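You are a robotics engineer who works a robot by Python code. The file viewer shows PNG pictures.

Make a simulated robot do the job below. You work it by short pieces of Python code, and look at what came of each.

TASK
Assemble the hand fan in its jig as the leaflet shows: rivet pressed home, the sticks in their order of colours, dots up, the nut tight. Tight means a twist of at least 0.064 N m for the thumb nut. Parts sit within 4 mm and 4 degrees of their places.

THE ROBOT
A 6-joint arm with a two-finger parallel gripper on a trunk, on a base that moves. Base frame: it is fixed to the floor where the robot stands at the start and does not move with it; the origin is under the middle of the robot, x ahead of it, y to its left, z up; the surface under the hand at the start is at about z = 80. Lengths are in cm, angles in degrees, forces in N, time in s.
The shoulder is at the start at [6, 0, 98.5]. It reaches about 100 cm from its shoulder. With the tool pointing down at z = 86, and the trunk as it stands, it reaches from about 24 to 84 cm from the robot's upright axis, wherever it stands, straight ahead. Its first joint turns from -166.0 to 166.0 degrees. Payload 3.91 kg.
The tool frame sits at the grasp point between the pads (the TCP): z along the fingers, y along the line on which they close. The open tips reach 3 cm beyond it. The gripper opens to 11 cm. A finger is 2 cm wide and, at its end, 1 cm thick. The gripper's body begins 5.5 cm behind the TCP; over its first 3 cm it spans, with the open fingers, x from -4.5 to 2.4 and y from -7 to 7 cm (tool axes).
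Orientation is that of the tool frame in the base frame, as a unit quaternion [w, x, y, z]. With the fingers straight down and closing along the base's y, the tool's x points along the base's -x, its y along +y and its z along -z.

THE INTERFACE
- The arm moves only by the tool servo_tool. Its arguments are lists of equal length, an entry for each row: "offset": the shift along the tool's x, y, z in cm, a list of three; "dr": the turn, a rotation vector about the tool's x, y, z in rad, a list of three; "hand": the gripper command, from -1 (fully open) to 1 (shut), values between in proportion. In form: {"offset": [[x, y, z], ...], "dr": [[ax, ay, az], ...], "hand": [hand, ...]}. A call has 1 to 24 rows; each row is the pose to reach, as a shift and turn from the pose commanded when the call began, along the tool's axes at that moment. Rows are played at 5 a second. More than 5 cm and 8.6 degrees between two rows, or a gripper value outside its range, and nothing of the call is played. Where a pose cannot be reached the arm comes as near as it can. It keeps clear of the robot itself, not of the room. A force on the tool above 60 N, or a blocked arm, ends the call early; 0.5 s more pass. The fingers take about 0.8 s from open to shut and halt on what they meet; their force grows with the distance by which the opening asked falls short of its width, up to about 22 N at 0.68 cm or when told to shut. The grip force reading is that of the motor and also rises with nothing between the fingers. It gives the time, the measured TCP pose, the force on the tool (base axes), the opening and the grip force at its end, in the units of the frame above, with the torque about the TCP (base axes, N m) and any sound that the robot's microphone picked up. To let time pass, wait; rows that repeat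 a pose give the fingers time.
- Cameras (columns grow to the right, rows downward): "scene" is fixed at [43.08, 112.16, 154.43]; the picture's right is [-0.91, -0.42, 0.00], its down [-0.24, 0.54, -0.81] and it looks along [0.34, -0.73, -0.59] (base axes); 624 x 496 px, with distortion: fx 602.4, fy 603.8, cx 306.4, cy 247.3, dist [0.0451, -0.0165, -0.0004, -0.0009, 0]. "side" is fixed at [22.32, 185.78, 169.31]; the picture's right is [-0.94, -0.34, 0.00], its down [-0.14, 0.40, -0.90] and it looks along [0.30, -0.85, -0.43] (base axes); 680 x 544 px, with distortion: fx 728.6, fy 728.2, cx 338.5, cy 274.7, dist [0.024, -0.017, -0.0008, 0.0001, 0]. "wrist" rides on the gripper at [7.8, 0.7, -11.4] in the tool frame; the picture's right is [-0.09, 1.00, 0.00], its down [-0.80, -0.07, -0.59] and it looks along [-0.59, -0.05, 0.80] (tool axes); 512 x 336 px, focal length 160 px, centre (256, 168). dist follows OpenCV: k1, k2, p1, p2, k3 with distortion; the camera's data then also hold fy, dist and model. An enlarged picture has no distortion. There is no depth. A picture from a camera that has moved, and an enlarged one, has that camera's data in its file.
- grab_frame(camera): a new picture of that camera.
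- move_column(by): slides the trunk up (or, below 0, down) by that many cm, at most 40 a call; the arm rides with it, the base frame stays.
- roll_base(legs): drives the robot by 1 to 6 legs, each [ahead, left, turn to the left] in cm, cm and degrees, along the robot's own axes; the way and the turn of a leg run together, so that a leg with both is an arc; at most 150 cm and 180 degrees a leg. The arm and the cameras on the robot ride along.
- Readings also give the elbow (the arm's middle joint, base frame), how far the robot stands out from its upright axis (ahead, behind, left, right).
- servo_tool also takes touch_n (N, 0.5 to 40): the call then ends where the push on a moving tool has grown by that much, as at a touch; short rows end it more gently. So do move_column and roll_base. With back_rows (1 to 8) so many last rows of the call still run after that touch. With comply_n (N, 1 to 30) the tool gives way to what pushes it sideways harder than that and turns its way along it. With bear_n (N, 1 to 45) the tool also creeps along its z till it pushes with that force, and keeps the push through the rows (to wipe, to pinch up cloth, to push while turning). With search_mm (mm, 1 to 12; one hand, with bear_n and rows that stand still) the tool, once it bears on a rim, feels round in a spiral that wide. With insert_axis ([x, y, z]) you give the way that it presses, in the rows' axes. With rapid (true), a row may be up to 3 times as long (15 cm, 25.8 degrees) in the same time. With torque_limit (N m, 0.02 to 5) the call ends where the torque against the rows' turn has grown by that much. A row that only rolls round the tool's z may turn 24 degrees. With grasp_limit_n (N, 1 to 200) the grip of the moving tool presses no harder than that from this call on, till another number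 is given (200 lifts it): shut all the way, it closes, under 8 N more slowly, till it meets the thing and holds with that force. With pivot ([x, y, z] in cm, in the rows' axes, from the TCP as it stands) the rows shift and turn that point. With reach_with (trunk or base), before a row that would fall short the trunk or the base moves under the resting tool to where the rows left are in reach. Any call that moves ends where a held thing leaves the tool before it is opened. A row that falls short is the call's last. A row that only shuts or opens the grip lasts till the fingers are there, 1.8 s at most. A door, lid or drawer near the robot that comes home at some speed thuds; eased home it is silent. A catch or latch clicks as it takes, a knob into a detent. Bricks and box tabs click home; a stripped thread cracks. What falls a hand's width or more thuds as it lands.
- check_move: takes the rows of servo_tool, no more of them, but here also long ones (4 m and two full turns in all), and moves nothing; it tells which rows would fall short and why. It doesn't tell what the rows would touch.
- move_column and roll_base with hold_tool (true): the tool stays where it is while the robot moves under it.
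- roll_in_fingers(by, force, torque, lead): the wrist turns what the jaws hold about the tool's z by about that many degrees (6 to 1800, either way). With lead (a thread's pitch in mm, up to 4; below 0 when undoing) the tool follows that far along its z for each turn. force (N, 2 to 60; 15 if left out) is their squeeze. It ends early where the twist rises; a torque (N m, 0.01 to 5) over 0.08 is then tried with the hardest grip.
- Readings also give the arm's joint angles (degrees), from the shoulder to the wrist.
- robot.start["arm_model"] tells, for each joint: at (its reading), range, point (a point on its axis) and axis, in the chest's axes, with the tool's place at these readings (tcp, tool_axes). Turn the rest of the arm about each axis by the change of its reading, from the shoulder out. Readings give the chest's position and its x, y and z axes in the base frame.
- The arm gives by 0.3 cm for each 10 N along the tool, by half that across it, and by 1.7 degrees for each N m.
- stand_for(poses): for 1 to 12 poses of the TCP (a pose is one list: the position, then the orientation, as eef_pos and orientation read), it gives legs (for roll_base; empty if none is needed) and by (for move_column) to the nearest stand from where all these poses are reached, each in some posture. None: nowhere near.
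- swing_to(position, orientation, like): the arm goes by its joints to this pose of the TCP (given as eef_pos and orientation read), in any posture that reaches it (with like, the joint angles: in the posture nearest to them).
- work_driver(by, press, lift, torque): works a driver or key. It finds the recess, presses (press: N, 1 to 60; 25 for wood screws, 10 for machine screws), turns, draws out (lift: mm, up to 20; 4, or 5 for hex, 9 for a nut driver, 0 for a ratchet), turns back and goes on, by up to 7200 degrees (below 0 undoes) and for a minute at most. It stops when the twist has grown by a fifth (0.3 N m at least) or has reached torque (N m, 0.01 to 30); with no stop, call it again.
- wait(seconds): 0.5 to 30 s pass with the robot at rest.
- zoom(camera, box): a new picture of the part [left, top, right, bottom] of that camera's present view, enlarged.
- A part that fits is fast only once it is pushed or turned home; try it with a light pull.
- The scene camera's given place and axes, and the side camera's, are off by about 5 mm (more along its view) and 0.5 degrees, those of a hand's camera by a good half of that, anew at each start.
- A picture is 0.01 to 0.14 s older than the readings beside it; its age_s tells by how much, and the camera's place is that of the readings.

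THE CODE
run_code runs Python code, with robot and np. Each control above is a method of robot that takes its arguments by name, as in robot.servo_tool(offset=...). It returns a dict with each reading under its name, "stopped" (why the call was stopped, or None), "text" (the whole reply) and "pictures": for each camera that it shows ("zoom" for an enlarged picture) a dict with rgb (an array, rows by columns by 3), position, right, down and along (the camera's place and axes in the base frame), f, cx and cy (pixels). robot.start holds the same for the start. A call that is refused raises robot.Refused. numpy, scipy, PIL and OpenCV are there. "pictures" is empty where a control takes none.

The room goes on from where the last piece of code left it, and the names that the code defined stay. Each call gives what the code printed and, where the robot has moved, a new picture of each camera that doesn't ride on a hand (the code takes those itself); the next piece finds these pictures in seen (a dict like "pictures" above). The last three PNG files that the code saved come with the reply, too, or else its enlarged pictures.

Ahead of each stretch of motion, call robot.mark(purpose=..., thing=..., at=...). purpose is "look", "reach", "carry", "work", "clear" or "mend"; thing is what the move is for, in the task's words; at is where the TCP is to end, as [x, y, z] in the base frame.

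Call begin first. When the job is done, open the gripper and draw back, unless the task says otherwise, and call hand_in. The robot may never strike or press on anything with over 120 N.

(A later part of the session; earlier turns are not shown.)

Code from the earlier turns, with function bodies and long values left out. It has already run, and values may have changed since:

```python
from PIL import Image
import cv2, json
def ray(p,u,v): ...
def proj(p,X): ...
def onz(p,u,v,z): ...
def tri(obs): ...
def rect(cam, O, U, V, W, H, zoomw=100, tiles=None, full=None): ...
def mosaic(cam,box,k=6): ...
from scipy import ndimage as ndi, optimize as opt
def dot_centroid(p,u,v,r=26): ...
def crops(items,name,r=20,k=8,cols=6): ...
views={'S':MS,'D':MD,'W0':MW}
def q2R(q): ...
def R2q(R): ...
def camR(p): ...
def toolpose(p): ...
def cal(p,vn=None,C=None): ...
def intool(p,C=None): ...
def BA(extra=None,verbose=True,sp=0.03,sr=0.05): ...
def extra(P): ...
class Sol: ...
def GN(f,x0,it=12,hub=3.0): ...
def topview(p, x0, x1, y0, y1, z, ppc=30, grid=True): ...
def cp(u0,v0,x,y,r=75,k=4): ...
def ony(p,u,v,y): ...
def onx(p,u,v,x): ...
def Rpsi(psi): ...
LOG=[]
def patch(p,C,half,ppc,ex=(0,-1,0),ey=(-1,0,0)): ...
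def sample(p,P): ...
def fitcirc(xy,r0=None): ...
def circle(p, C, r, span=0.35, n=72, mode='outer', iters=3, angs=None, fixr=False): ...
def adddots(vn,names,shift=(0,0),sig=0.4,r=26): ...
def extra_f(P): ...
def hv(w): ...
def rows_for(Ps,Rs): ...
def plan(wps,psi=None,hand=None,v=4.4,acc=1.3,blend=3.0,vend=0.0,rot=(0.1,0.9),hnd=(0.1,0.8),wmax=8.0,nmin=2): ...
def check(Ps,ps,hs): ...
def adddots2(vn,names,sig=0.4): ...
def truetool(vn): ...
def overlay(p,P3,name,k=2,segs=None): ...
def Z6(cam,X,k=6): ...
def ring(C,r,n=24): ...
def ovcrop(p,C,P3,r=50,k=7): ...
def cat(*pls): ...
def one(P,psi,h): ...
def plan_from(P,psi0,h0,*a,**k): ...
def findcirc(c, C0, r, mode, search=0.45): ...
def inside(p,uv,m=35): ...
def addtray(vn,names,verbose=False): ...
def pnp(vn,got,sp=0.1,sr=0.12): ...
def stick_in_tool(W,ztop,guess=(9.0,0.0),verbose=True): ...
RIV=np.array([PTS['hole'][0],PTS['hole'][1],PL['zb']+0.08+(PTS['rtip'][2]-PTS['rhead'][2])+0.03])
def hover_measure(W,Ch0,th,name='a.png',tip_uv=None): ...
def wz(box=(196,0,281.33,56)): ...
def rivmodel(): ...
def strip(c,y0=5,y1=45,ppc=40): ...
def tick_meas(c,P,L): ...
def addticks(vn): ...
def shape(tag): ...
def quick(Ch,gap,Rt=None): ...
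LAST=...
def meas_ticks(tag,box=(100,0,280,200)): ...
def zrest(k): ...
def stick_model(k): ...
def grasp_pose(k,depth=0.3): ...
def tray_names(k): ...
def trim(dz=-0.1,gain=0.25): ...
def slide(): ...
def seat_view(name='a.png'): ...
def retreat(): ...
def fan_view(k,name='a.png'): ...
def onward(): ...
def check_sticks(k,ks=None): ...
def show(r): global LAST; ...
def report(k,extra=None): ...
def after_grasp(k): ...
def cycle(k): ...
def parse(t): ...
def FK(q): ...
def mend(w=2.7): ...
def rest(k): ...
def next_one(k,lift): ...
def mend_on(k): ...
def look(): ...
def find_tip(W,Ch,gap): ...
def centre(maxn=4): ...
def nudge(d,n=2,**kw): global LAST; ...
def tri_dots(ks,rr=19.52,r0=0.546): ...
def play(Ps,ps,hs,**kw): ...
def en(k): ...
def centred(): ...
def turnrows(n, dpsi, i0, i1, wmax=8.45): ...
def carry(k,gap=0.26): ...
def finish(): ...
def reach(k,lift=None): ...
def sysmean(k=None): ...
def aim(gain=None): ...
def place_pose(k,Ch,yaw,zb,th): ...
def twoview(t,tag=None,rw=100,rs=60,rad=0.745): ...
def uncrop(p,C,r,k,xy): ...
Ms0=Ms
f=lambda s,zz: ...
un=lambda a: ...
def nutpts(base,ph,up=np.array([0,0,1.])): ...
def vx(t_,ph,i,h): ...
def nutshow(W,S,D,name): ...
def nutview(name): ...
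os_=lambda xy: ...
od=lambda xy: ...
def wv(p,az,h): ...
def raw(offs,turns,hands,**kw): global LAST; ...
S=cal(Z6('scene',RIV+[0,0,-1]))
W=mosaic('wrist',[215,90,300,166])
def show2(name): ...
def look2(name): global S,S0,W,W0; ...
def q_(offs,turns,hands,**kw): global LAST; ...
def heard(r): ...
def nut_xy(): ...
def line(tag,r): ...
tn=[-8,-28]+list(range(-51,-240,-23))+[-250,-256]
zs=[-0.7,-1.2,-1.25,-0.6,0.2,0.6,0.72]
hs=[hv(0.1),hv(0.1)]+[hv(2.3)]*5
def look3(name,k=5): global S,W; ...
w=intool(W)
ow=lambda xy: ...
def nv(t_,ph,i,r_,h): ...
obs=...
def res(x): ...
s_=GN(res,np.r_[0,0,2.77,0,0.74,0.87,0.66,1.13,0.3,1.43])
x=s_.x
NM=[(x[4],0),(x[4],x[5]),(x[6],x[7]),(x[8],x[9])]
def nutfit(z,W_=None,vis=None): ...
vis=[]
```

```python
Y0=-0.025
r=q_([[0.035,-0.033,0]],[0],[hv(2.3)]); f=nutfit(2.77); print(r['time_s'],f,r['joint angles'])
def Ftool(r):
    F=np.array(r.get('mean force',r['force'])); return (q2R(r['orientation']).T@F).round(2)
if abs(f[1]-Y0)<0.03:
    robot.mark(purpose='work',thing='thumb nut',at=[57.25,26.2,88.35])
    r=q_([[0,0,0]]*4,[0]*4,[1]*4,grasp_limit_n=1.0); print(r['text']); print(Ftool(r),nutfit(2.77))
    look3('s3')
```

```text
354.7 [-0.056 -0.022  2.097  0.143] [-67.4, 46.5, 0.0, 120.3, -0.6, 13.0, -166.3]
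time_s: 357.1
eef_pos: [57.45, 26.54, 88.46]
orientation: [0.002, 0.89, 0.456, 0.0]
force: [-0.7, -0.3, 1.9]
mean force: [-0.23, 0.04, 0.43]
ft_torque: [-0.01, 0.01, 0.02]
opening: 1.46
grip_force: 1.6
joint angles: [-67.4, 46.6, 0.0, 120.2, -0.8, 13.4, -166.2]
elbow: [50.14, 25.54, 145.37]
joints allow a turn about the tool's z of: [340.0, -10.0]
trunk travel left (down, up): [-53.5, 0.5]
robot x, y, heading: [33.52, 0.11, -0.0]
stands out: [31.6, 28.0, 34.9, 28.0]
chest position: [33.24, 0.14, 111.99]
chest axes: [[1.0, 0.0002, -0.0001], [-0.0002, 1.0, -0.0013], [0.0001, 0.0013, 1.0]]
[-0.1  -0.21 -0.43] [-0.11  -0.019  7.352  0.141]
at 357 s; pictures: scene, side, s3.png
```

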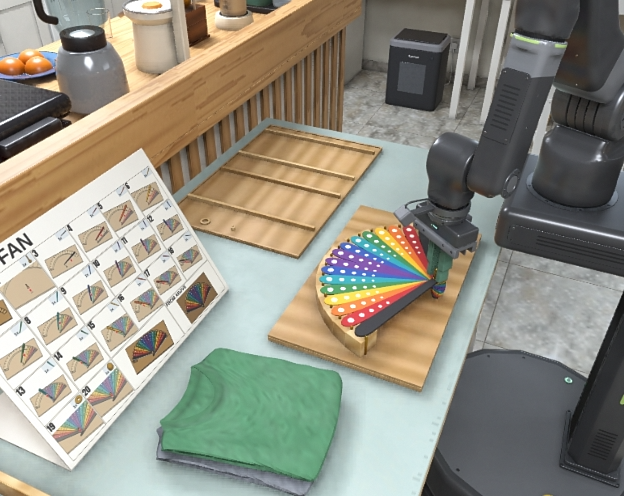

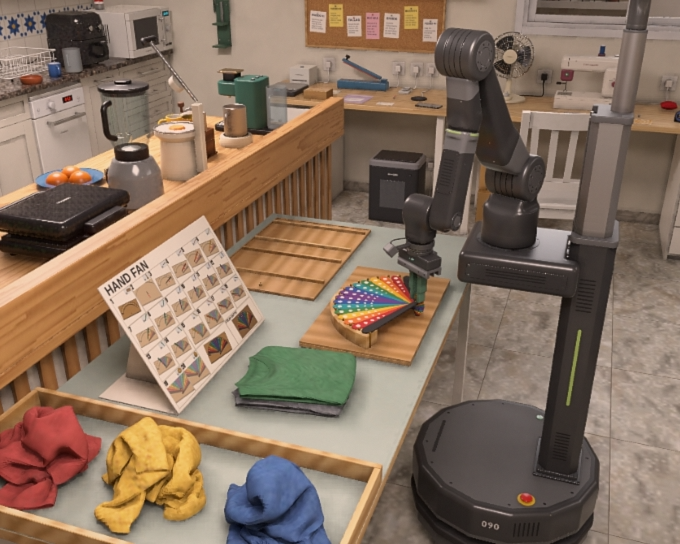

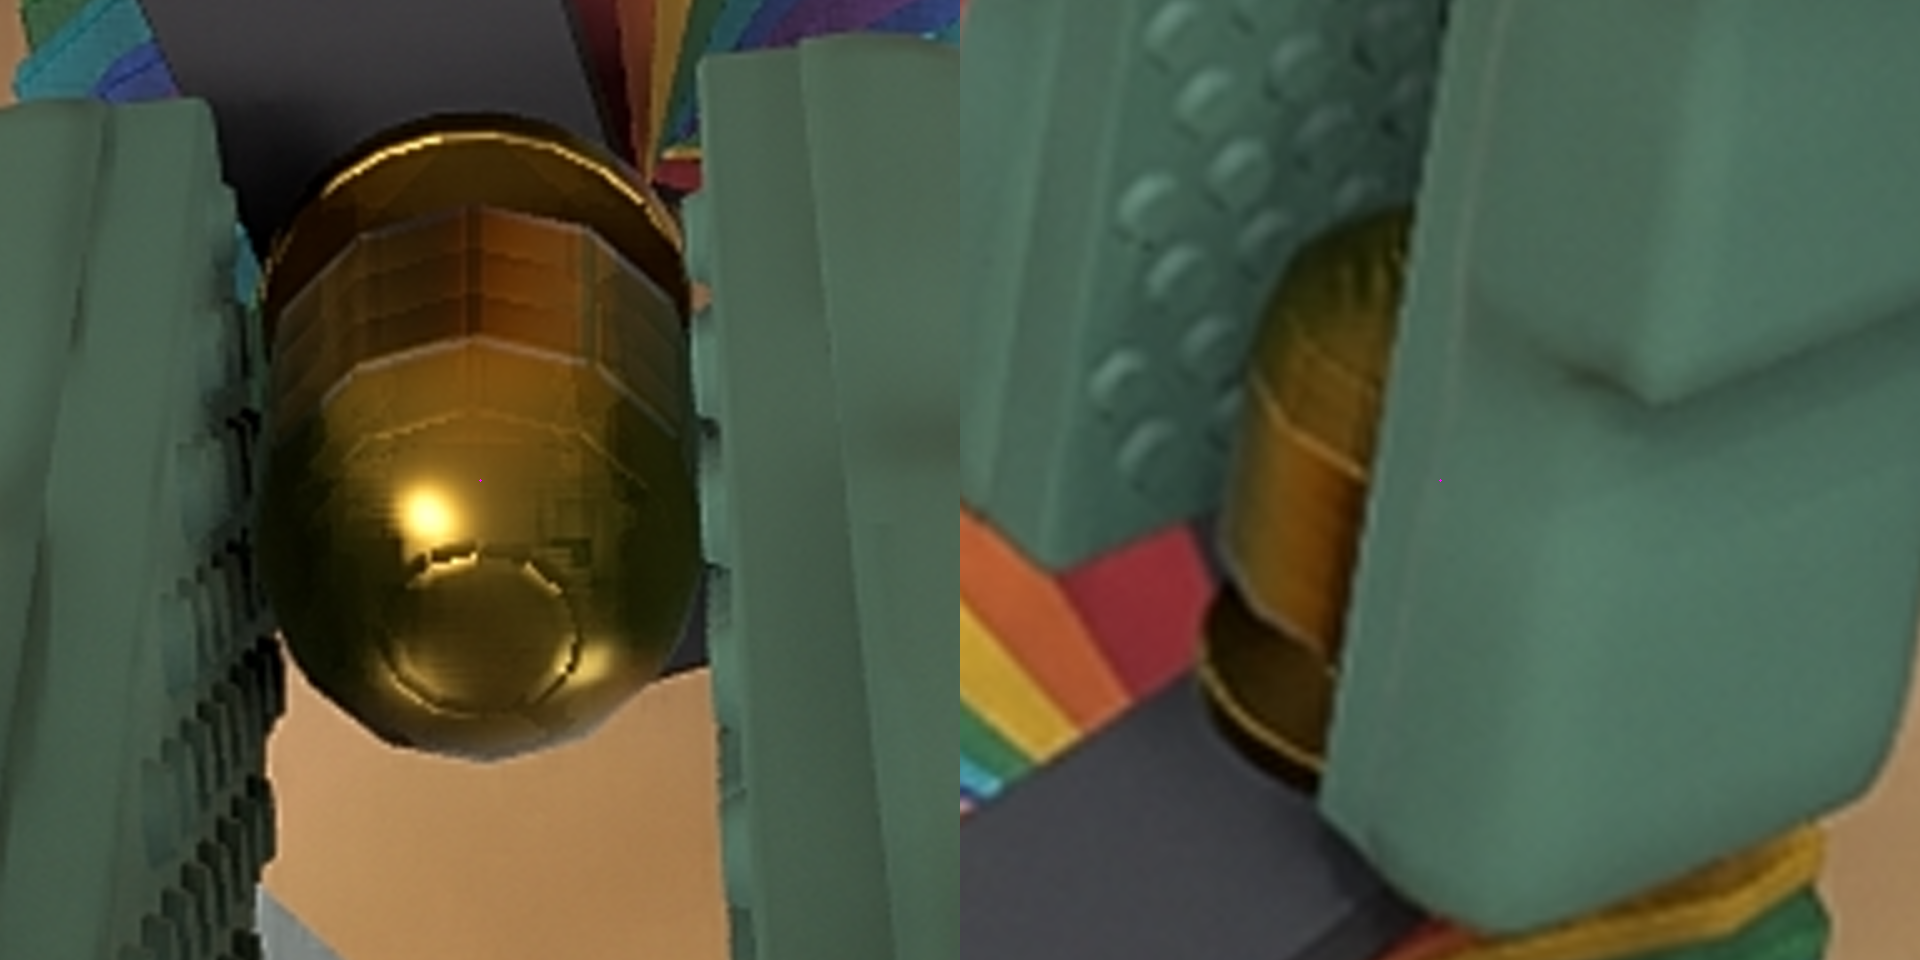

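```python
def zt(r): return FK(r['joint angles'])[0][2]+r['chest position'][2]
ZREF=(-23.40+111.99); print(zt(LAST))
r0=[t for t in LOG if 'time_s: 354.2' in t][0]; ZREF=FK([-67.4,46.5,0.0,120.4,-0.6,13.0,-166.3])[0][2]+111.99
STEP=dict(adv=0.0,turned=0)
def meas(r):
    z=2.77+(zt(r)-ZREF)+STEP['adv']; f=nutfit(z); F=Ftool(r)
    print('t %.1f turned %d z %.2f'%(r['time_s'],STEP['turned'],z),'x %.3f y %.3f ph %.1f'%(f[0],f[1]-Y0,f[2]),'F',F,'open',r['opening'],'grip',r['grip_force'],heard(r),r['stopped'] or '')
    return f,F
def seg(d,deg,still=3):
    n=int(np.ceil(abs(deg)/23.5)); offs=[]; tn=[]
    if np.linalg.norm(d)>0.012: offs.append([d[0],d[1],0]); tn.append(0)
    else: d=[0,0]
    offs+=[[d[0],d[1],0]]*(n+still); tn+=list(deg*np.arange(1,n+1)/n)+[deg]*still
    r=q_(offs,tn,[1]*len(tn)); STEP['turned']+=deg; return r
f,F=meas(LAST)
for i in range(3):
    d=np.array([0.7*f[0],0.7*(f[1]-Y0)+0.7*F[1]/55]); r=seg(d,45); f,F=meas(r)
    if heard(r) or r['stopped']: break
look3('s4')
```

```text
88.55930893581017
t 357.1 turned 0 z 2.73 x -0.089 y 0.007 ph 7.5 F [-0.1  -0.21 -0.43] open 1.46 grip 1.6 [] 
t 358.4 turned 45 z 2.73 x -0.079 y 0.027 ph 2.0 F [ 0.18  0.5  -0.1 ] open 1.47 grip 1.7 ['pop']
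at 358 s; pictures: scene, side, s4.png
```

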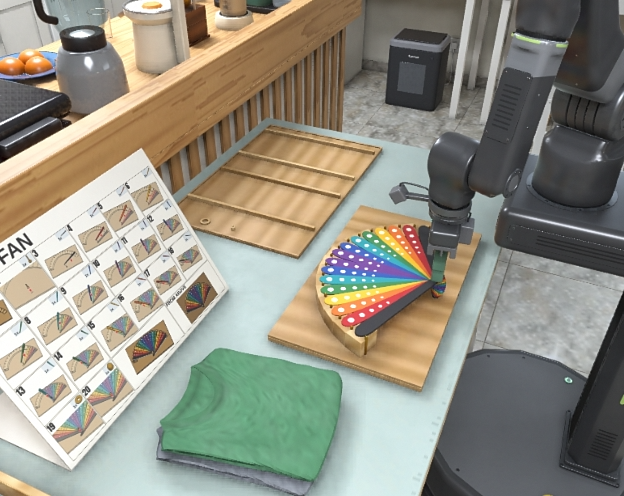

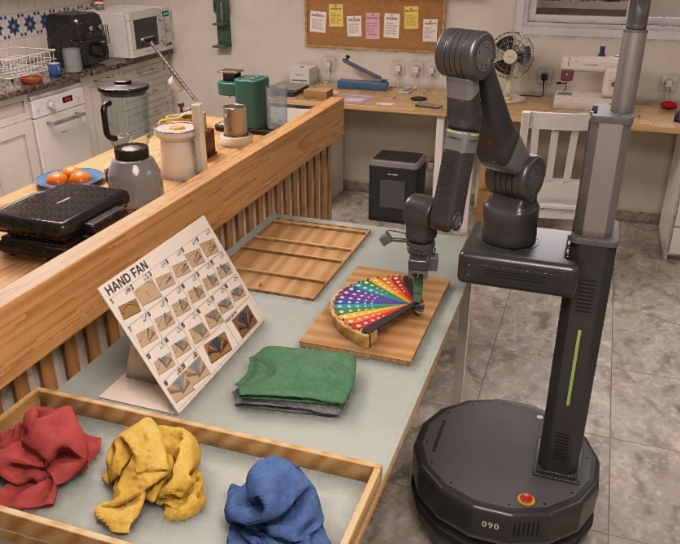

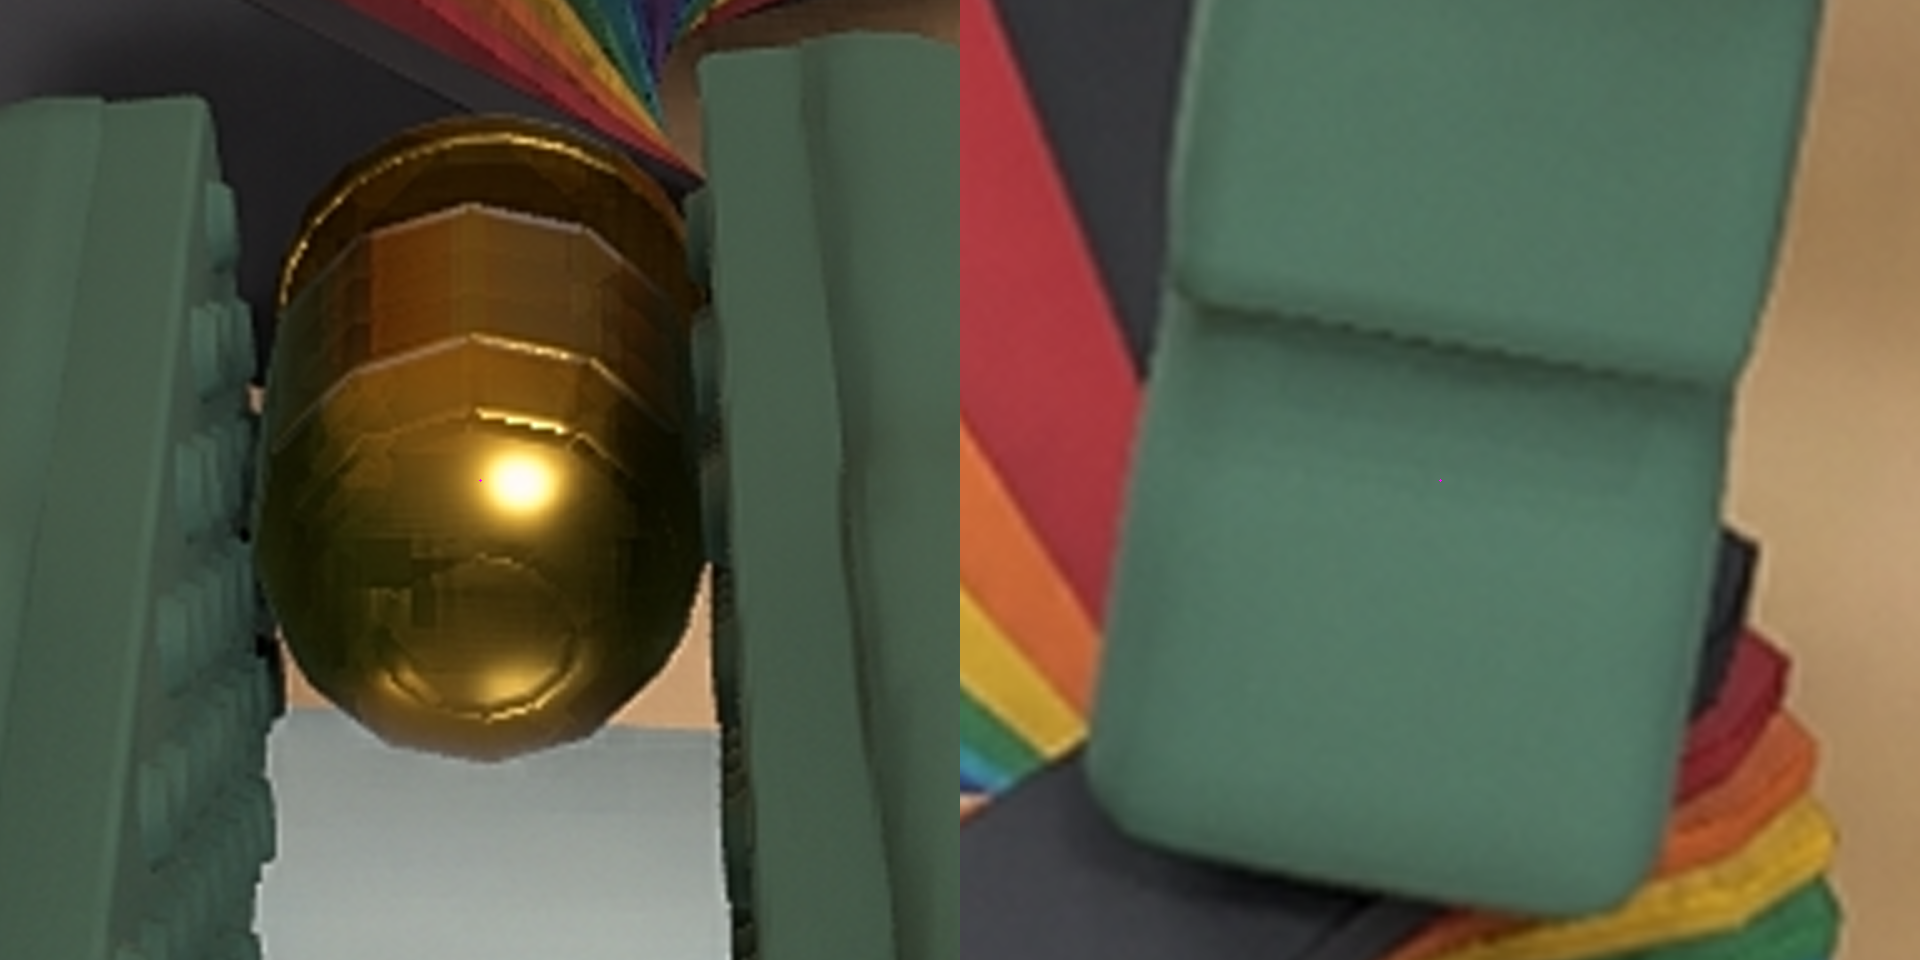

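```python
robot.mark(purpose='mend',thing='rivet',at=[57.25,26.2,89.9])
zs=[0,-0.7,-1.5,-1.92,-1.92,-1.92,-1.92,-1.92,-1.6,-1.2,-0.8,-0.45,-0.25]; tn=[0,4,12,20,42,62,72,72,72,72,72,72,72]
hs=[hv(2.0)]*4+[hv(1.5),hv(1.0),hv(0.75),hv(0.7)]+[hv(0.7)]*5
hs[6]=hv(0.7)
r=raw([[0,0,z_] for z_ in zs],tn,hs,grasp_limit_n=200)
def look4(name):
    global S,W
    S=cal(Z6('scene',RIV+[0,0,-1])); W=mosaic('wrist',[215,100,300,176]); D=cal(Z6('side',RIV))
    a=ovcrop(intool(W),[0,0,3.9],[[0,0,3]],r=80,k=4); b=ovcrop(S,RIV+[0,0,0.2],[RIV],r=40,k=8); c=ovcrop(D,RIV+[0,0,0.2],[RIV],r=32,k=10)
    Image.fromarray(np.hstack([a,b,c])).save(name+'.png')
look4('t1')
```

```text
time_s: 361.8
eef_pos: [57.25, 26.44, 89.96]
force: [0.4, -0.4, 39.7]
ft_torque: [0.03, 0.01, 0.01]
opening: 0.82
grip_force: 3.2
joint angles: [-67.7, 43.9, 0.0, 120.5, -0.6, 15.4, -48.9]
joints allow a turn about the tool's z of: [220.0, -120.0]
trunk travel left (down, up): [-53.5, 0.5]
chest position: [33.14, -0.01, 111.96]
at 362 s; pictures: scene, side, t1.png
```

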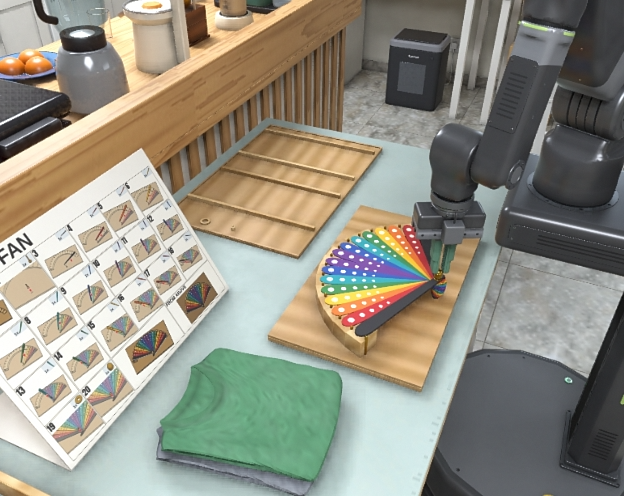

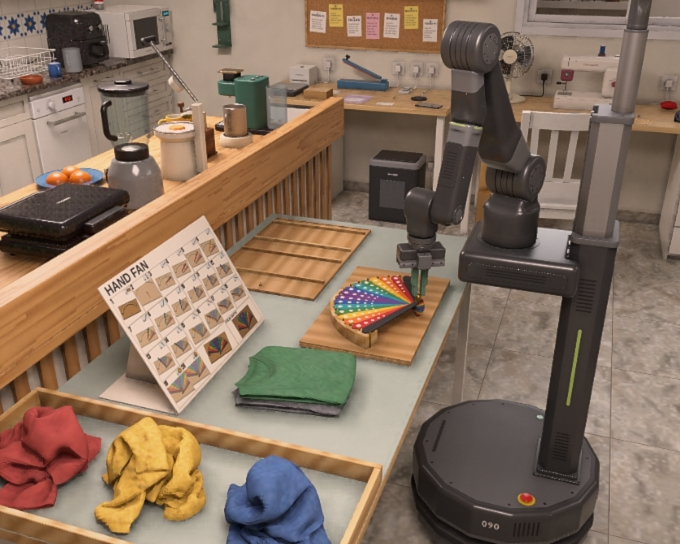

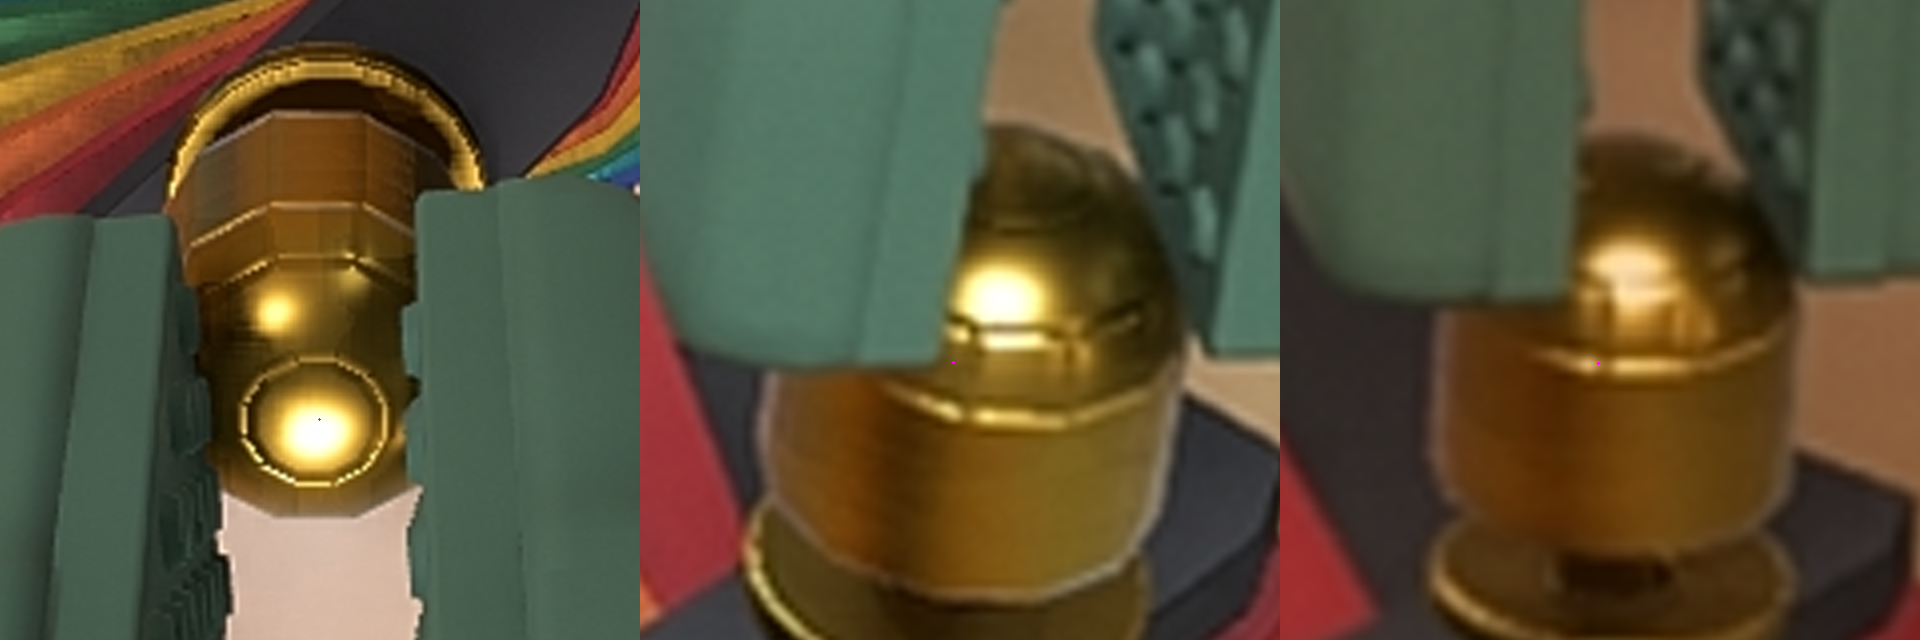

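```python
H7=hv(0.7)
def roll(deg,step=23.5,still=3,d=(0,0,0),**kw):
    n=max(int(np.ceil(abs(deg)/step)),1) if deg else 0; offs=[]; tn=[]
    if np.linalg.norm(d)>0: offs.append(list(d)); tn.append(0)
    offs+=[list(d)]*(n+still); tn+=list(deg*np.arange(1,n+1)/max(n,1))+[deg]*still
    r=q_(offs,tn,[H7]*len(tn),**kw); F=np.array(r.get('mean force',r['force']))
    print('t %.1f'%r['time_s'],'d',np.round(d,3),'turn',deg,'j6',r['joint angles'][6],'F',F,'tool',Ftool(r),'T',r['ft_torque'],'open',r['opening'],FK(r['joint angles'])[0].round(2),heard(r),r['stopped'] or ''); return r
for i in range(5):
    r=roll(-22)
    if heard(r): break
```

```text
t 362.7 d [0 0 0] turn -22 j6 -71.1 F [-0.49 -0.11 37.83] tool [ -0.31   0.17 -37.83] T [-0.02, 0.03, -0.01] open 1.04 [ 23.96  26.28 -22.1 ] [] 
t 363.8 d [0 0 0] turn -22 j6 -92.8 F [-0.76 -0.05 36.67] tool [ -0.51   0.11 -36.67] T [-0.02, 0.0, 0.02] open 1.14 [ 23.98  26.24 -22.09] [] 
t 365.0 d [0 0 0] turn -22 j6 -113.2 F [-0.16 -0.59 28.37] tool [  0.15   0.53 -28.37] T [-0.07, -0.02, -0.02] open 1.36 [ 23.96  26.31 -22.4 ] [] 
t 365.9 d [0 0 0] turn -22 j6 -136.8 F [ 0.17 -0.77 28.09] tool [ -0.02   0.86 -28.09] T [-0.05, -0.05, 0.0] open 1.35 [ 24.    26.31 -22.36] [] 
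t 366.9 d [0 0 0] turn -22 j6 -158.6 F [ 0.19 -0.5  27.55] tool [ -0.01   0.52 -27.55] T [-0.05, -0.04, -0.04] open 1.35 [ 23.97  26.31 -22.36] []
at 367 s; pictures: scene, side
```

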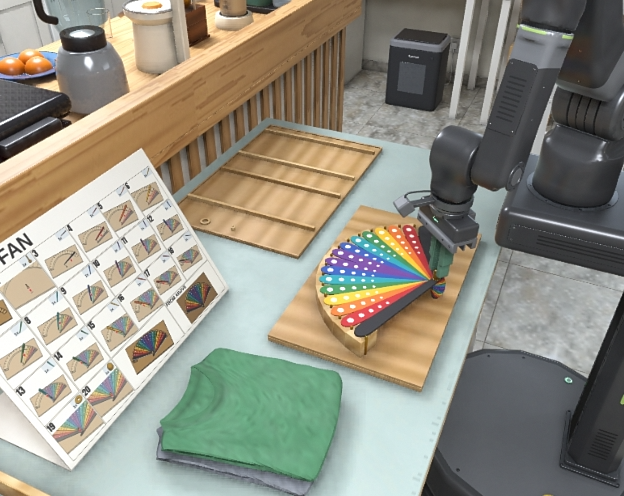

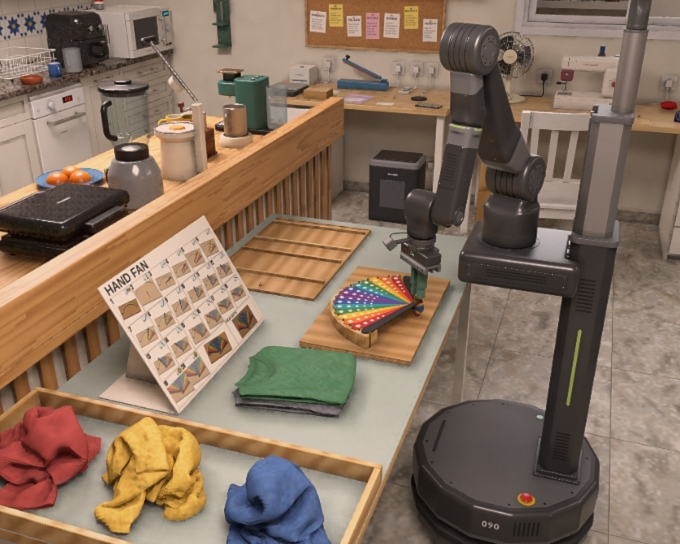

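```python
look4('t2'); print(LAST['text']); print(nutfit(4.0))
```

```text
time_s: 366.9
eef_pos: [57.25, 26.38, 89.51]
orientation: [-0.001, 0.916, 0.4, 0.004]
force: [0.1, -0.5, 28.5]
mean force: [0.19, -0.5, 27.55]
ft_torque: [-0.05, -0.04, -0.04]
opening: 1.35
grip_force: 22.2
joint angles: [-67.6, 44.6, 0.0, 120.6, -1.0, 14.3, -158.6]
elbow: [49.53, 24.73, 145.84]
joints allow a turn about the tool's z of: [330.0, -10.0]
trunk travel left (down, up): [-53.5, 0.5]
robot x, y, heading: [33.52, 0.11, -0.0]
stands out: [32.2, 28.0, 34.1, 28.0]
chest position: [33.16, 0.01, 111.94]
chest axes: [[1.0, 0.0001, 0.0007], [-0.0001, 1.0, -0.0004], [-0.0007, 0.0004, 1.0]]
[ 0.095 -0.026 23.467  0.14 ]
at 367 s; pictures: t2.png
```

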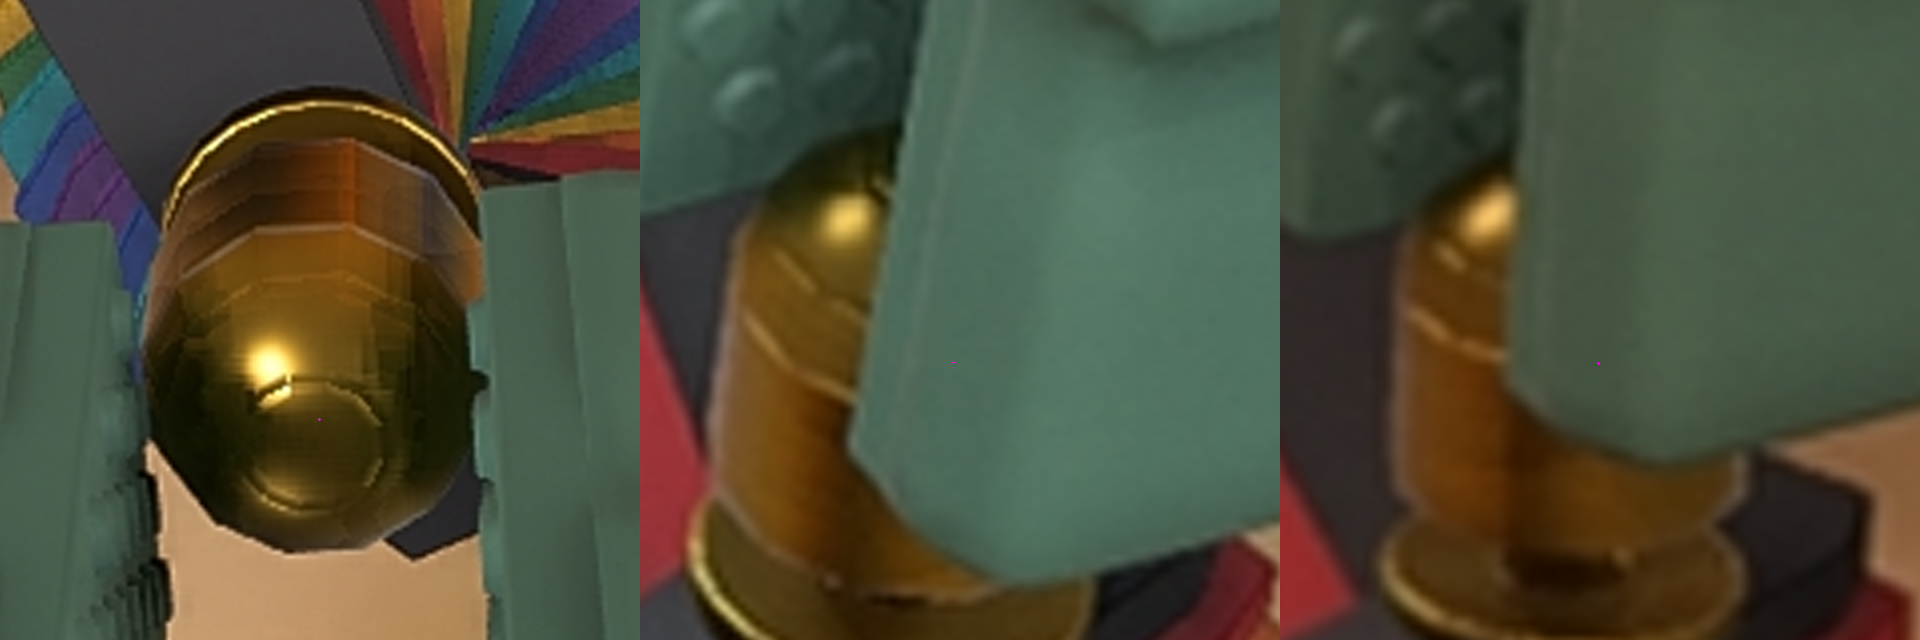

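```python
zs=[-0.6,-0.85]+[-0.85]*8+[-0.85,-0.4,0.0]; tn=[0,0,15,38,61,84,107,130,153,165,165,165,165]
hs=[hv(1.3),hv(2.0)]+[hv(2.0)]*8+[1,1,1]
r=raw([[0,0,z_] for z_ in zs],tn,hs)
H7=1.0
for i in range(5):
    r=roll(-33)
    if heard(r): break
look4('t3'); print(nutfit(4.0))
```

```text
time_s: 370.6
eef_pos: [57.24, 26.5, 89.13]
force: [-0.5, 0.4, 13.8]
ft_torque: [-0.04, 0.0, 0.04]
opening: 1.4
grip_force: 21.9
joint angles: [-67.5, 45.3, 0.0, 120.4, -0.7, 14.0, 5.8]
joints allow a turn about the tool's z of: [160.0, -180.0]
trunk travel left (down, up): [-53.5, 0.5]
chest position: [33.23, 0.04, 112.07]
t 371.6 d [0 0 0] turn -33 j6 -25.7 F [-0.11 -0.16 13.05] tool [  0.17  -0.   -13.05] T [0.01, -0.03, -0.03] open 1.35 [ 23.95  26.24 -22.83] [] 
t 372.7 d [0 0 0] turn -33 j6 -59.8 F [-0.26 -0.22 13.12] tool [  0.01   0.28 -13.12] T [0.02, 0.02, -0.01] open 1.35 [ 23.94  26.27 -22.85] [] 
t 373.8 d [0 0 0] turn -33 j6 -92.9 F [-0.63 -0.35 10.01] tool [ -0.45   0.49 -10.01] T [-0.06, 0.06, -0.06] open 1.35 [ 23.9   26.25 -22.86] [] 
t 375.1 d [0 0 0] turn -33 j6 -126.3 F [-0.65 -0.51 10.11] tool [ -0.73   0.3  -10.11] T [-0.01, -0.07, 0.01] open 1.35 [ 23.92  26.18 -22.86] [] 
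t 376.2 d [0 0 0] turn -33 j6 -158.9 F [ 0.55 -0.24 10.05] tool [  0.28   0.58 -10.05] T [0.02, -0.07, 0.01] open 1.35 [ 23.9   26.23 -22.86] [] 
[-0.255 -0.055  3.57   0.135]
at 376 s; pictures: scene, side, t3.png
```

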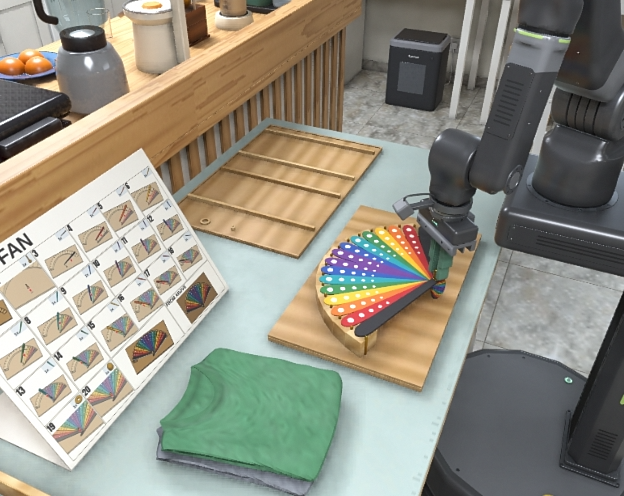

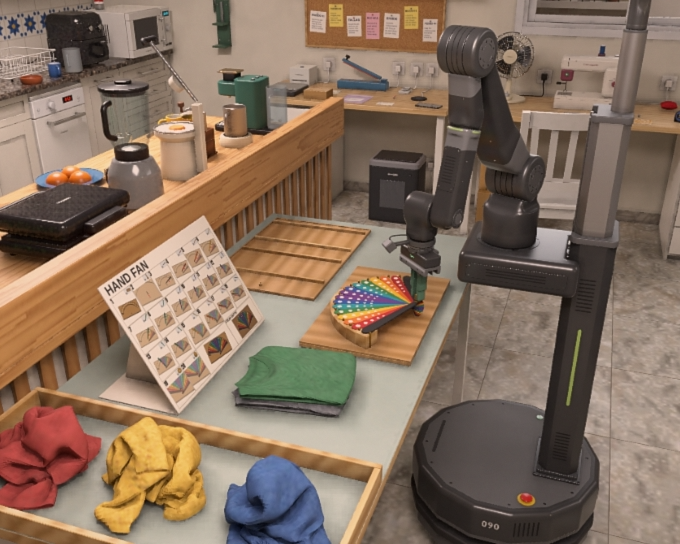

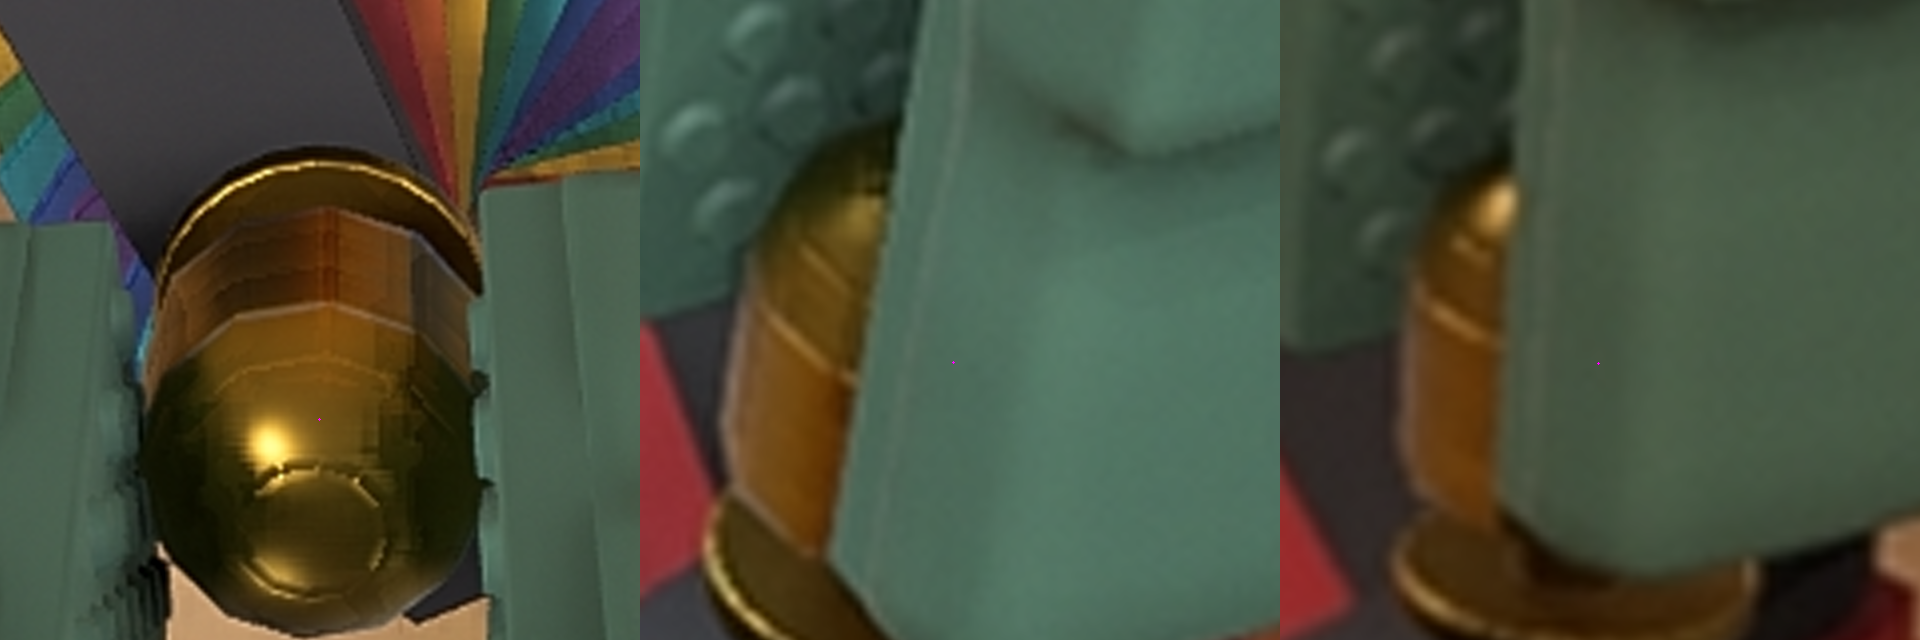

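```python
zs=[-0.25,-0.9,-1.68]+[-1.68]*14+[-1.35,-0.95,-0.6,-0.45]; tn=[0,3,11]+list(11+22.5*np.arange(1,15))+[326]*4
hs=[hv(2.0)]*3+list(np.linspace(hv(2.0),hv(0.1),7))+[hv(0.1)]*11
r=raw([[0,0,z_] for z_ in zs],tn,hs)
H7=hv(0.1); print(nut_xy())
for i in range(7):
    r=roll(-46); print('   nut x',nut_xy())
    if heard(r): break
look4('t4')
```

```text
time_s: 380.6
eef_pos: [57.23, 26.41, 90.17]
force: [0.4, -0.1, 30.4]
ft_torque: [-0.03, 0.09, -0.03]
opening: 0.02
grip_force: 17.6
joint angles: [-67.6, 43.7, 0.0, 120.4, -0.7, 15.6, 167.3]
joints allow a turn about the tool's z of: [0.0, -340.0]
trunk travel left (down, up): [-53.5, 0.5]
chest position: [33.32, 0.07, 112.06]
0.006
t 381.7 d [0 0 0] turn -46 j6 120.8 F [-0.4  -0.69 29.14] tool [ -0.34  -0.66 -29.14] T [-0.07, 0.06, -0.02] open 0.02 [ 23.92  26.24 -21.83] [] 
   nut x 0.008
t 382.8 d [0 0 0] turn -46 j6 75.7 F [-0.14 -0.2  28.43] tool [ -0.11  -0.09 -28.43] T [-0.11, 0.02, 0.03] open 0.02 [ 23.96  26.28 -21.83] [] 
   nut x -0.036
t 383.9 d [0 0 0] turn -46 j6 30.1 F [ 0.34 -0.6  30.94] tool [ -0.26  -0.75 -30.94] T [-0.04, -0.02, -0.03] open 0.02 [ 23.97  26.2  -21.83] [] 
   nut x -0.079
t 385.0 d [0 0 0] turn -46 j6 -16.7 F [ 0.52 -0.29 30.92] tool [  0.01  -0.75 -30.92] T [-0.05, -0.09, 0.0] open 0.02 [ 23.95  26.29 -21.83] [] 
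   nut x -0.107
t 386.2 d [0 0 0] turn -46 j6 -61.7 F [ 0.24  0.43 27.29] tool [ -0.13  -0.78 -27.28] T [0.05, -0.08, 0.01] open 0.02 [ 23.95  26.31 -21.83] [] 
   nut x -0.119
t 387.3 d [0 0 0] turn -46 j6 -108.1 F [-0.31  0.19 27.31] tool [ -0.05  -0.34 -27.31] T [0.05, 0.0, -0.03] open 0.02 [ 23.89  26.25 -21.84] [] 
   nut x -0.071
t 388.4 d [0 0 0] turn -46 j6 -155.4 F [-0.93  0.09 27.82] tool [ -0.48  -0.76 -27.82] T [-0.02, -0.02, 0.0] open 0.02 [ 23.91  26.24 -21.84] [] 
   nut x -0.058
at 388 s; pictures: scene, side, t4.png
```

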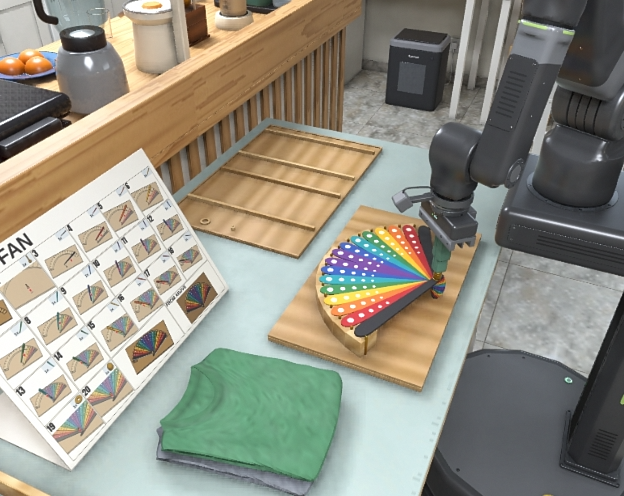

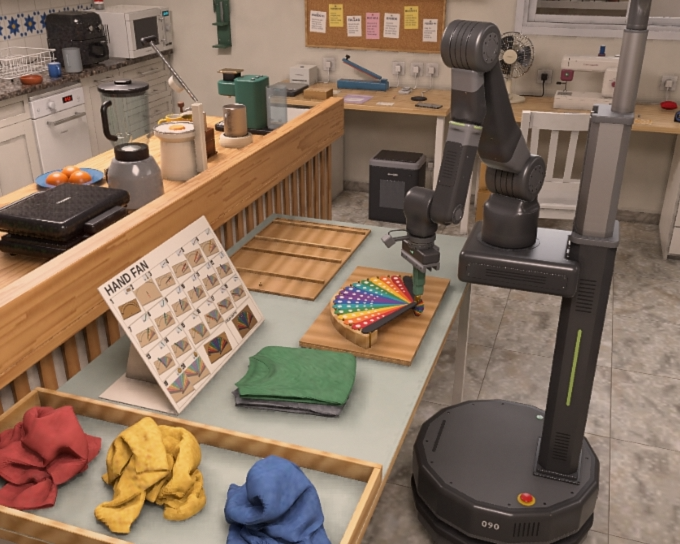

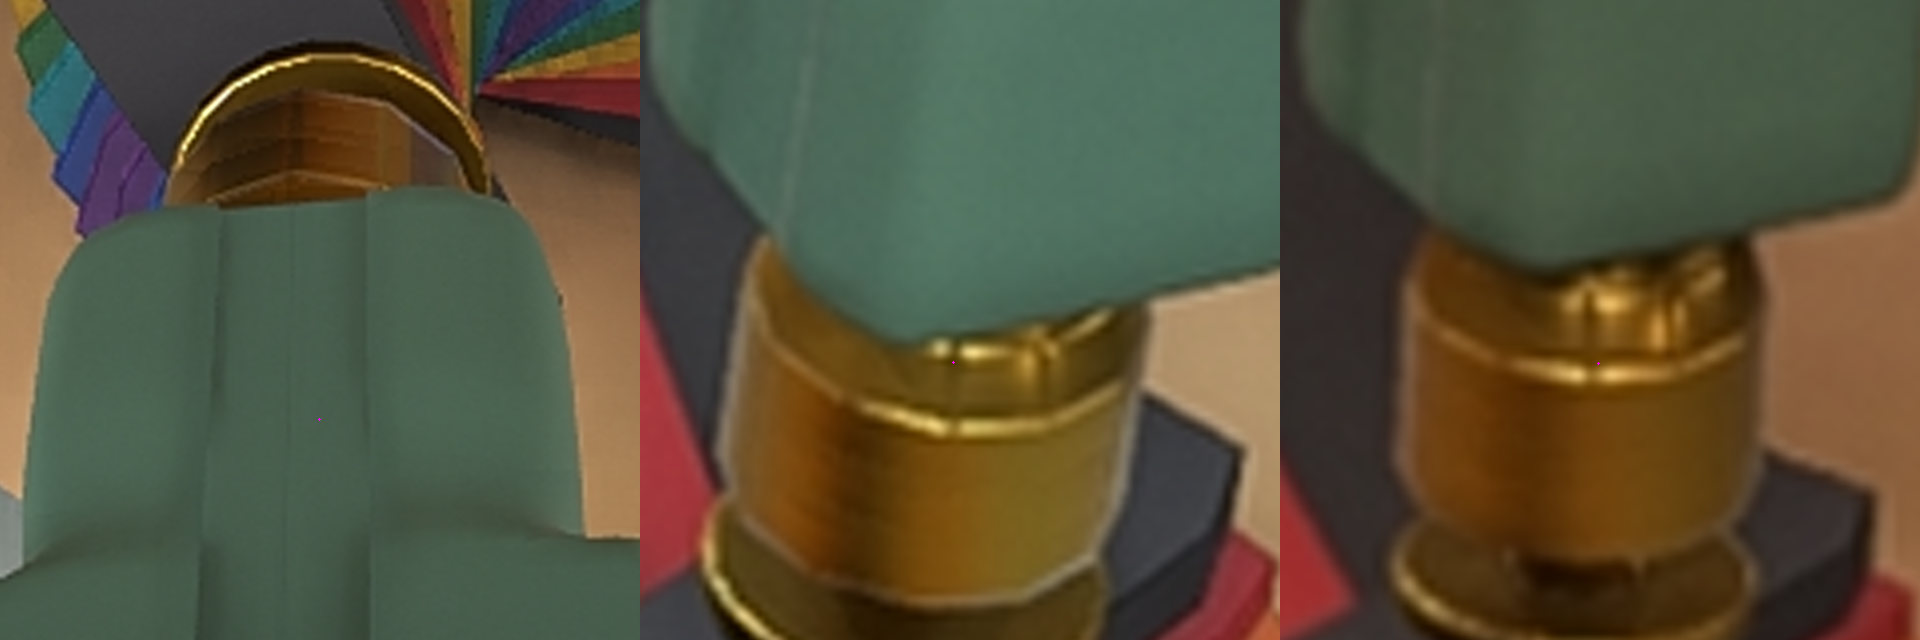

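```python
robot.mark(purpose='mend',thing='rivet',at=[57.25,26.2,90.4])
r=raw([[0,0,-0.7],[0,0,-1.25],[0,0,-1.3],[0,0,-1.3],[0,0,-1.3],[0,0,-1.3],[0,0,-1.3]],[0,4,12,35,58,81,100],[hv(0.1),hv(0.1),hv(0.6),hv(1.3),hv(2.0),hv(2.3),hv(2.3)][:5]+[hv(2.4)]*2)
S=cal(Z6('scene',RIV+[0,0,-1])); W=mosaic('wrist',[215,100,300,176]); D=cal(Z6('side',RIV))
print(nut_xy(),nutfit(4.85))
Image.fromarray(np.hstack([ovcrop(S,RIV-[0,0,1.6],[RIV],r=120,k=4),ovcrop(Ms0,RIV-[0,0,1.6],[RIV],r=120,k=4)])).save('u1.png')
a=ovcrop(S,RIV,[RIV],r=60,k=8); b=ovcrop(intool(W),[0,0,4.2],[[0,0,4.2]],r=96,k=5); Image.fromarray(np.hstack([a,b])).save('u2.png')
```

```text
time_s: 390.3
eef_pos: [57.29, 26.37, 90.48]
force: [0.3, -0.1, 0.2]
ft_torque: [-0.02, 0.04, -0.01]
opening: 2.46
grip_force: 0.0
joint angles: [-67.7, 42.8, 0.0, 120.8, -1.3, 16.2, -54.2]
joints allow a turn about the tool's z of: [230.0, -120.0]
trunk travel left (down, up): [-53.5, 0.5]
chest position: [33.32, 0.18, 111.94]
-0.034 [ 0.028 -0.029 19.948  0.15 ]
at 390 s; pictures: scene, side, u1.png, u2.png
```

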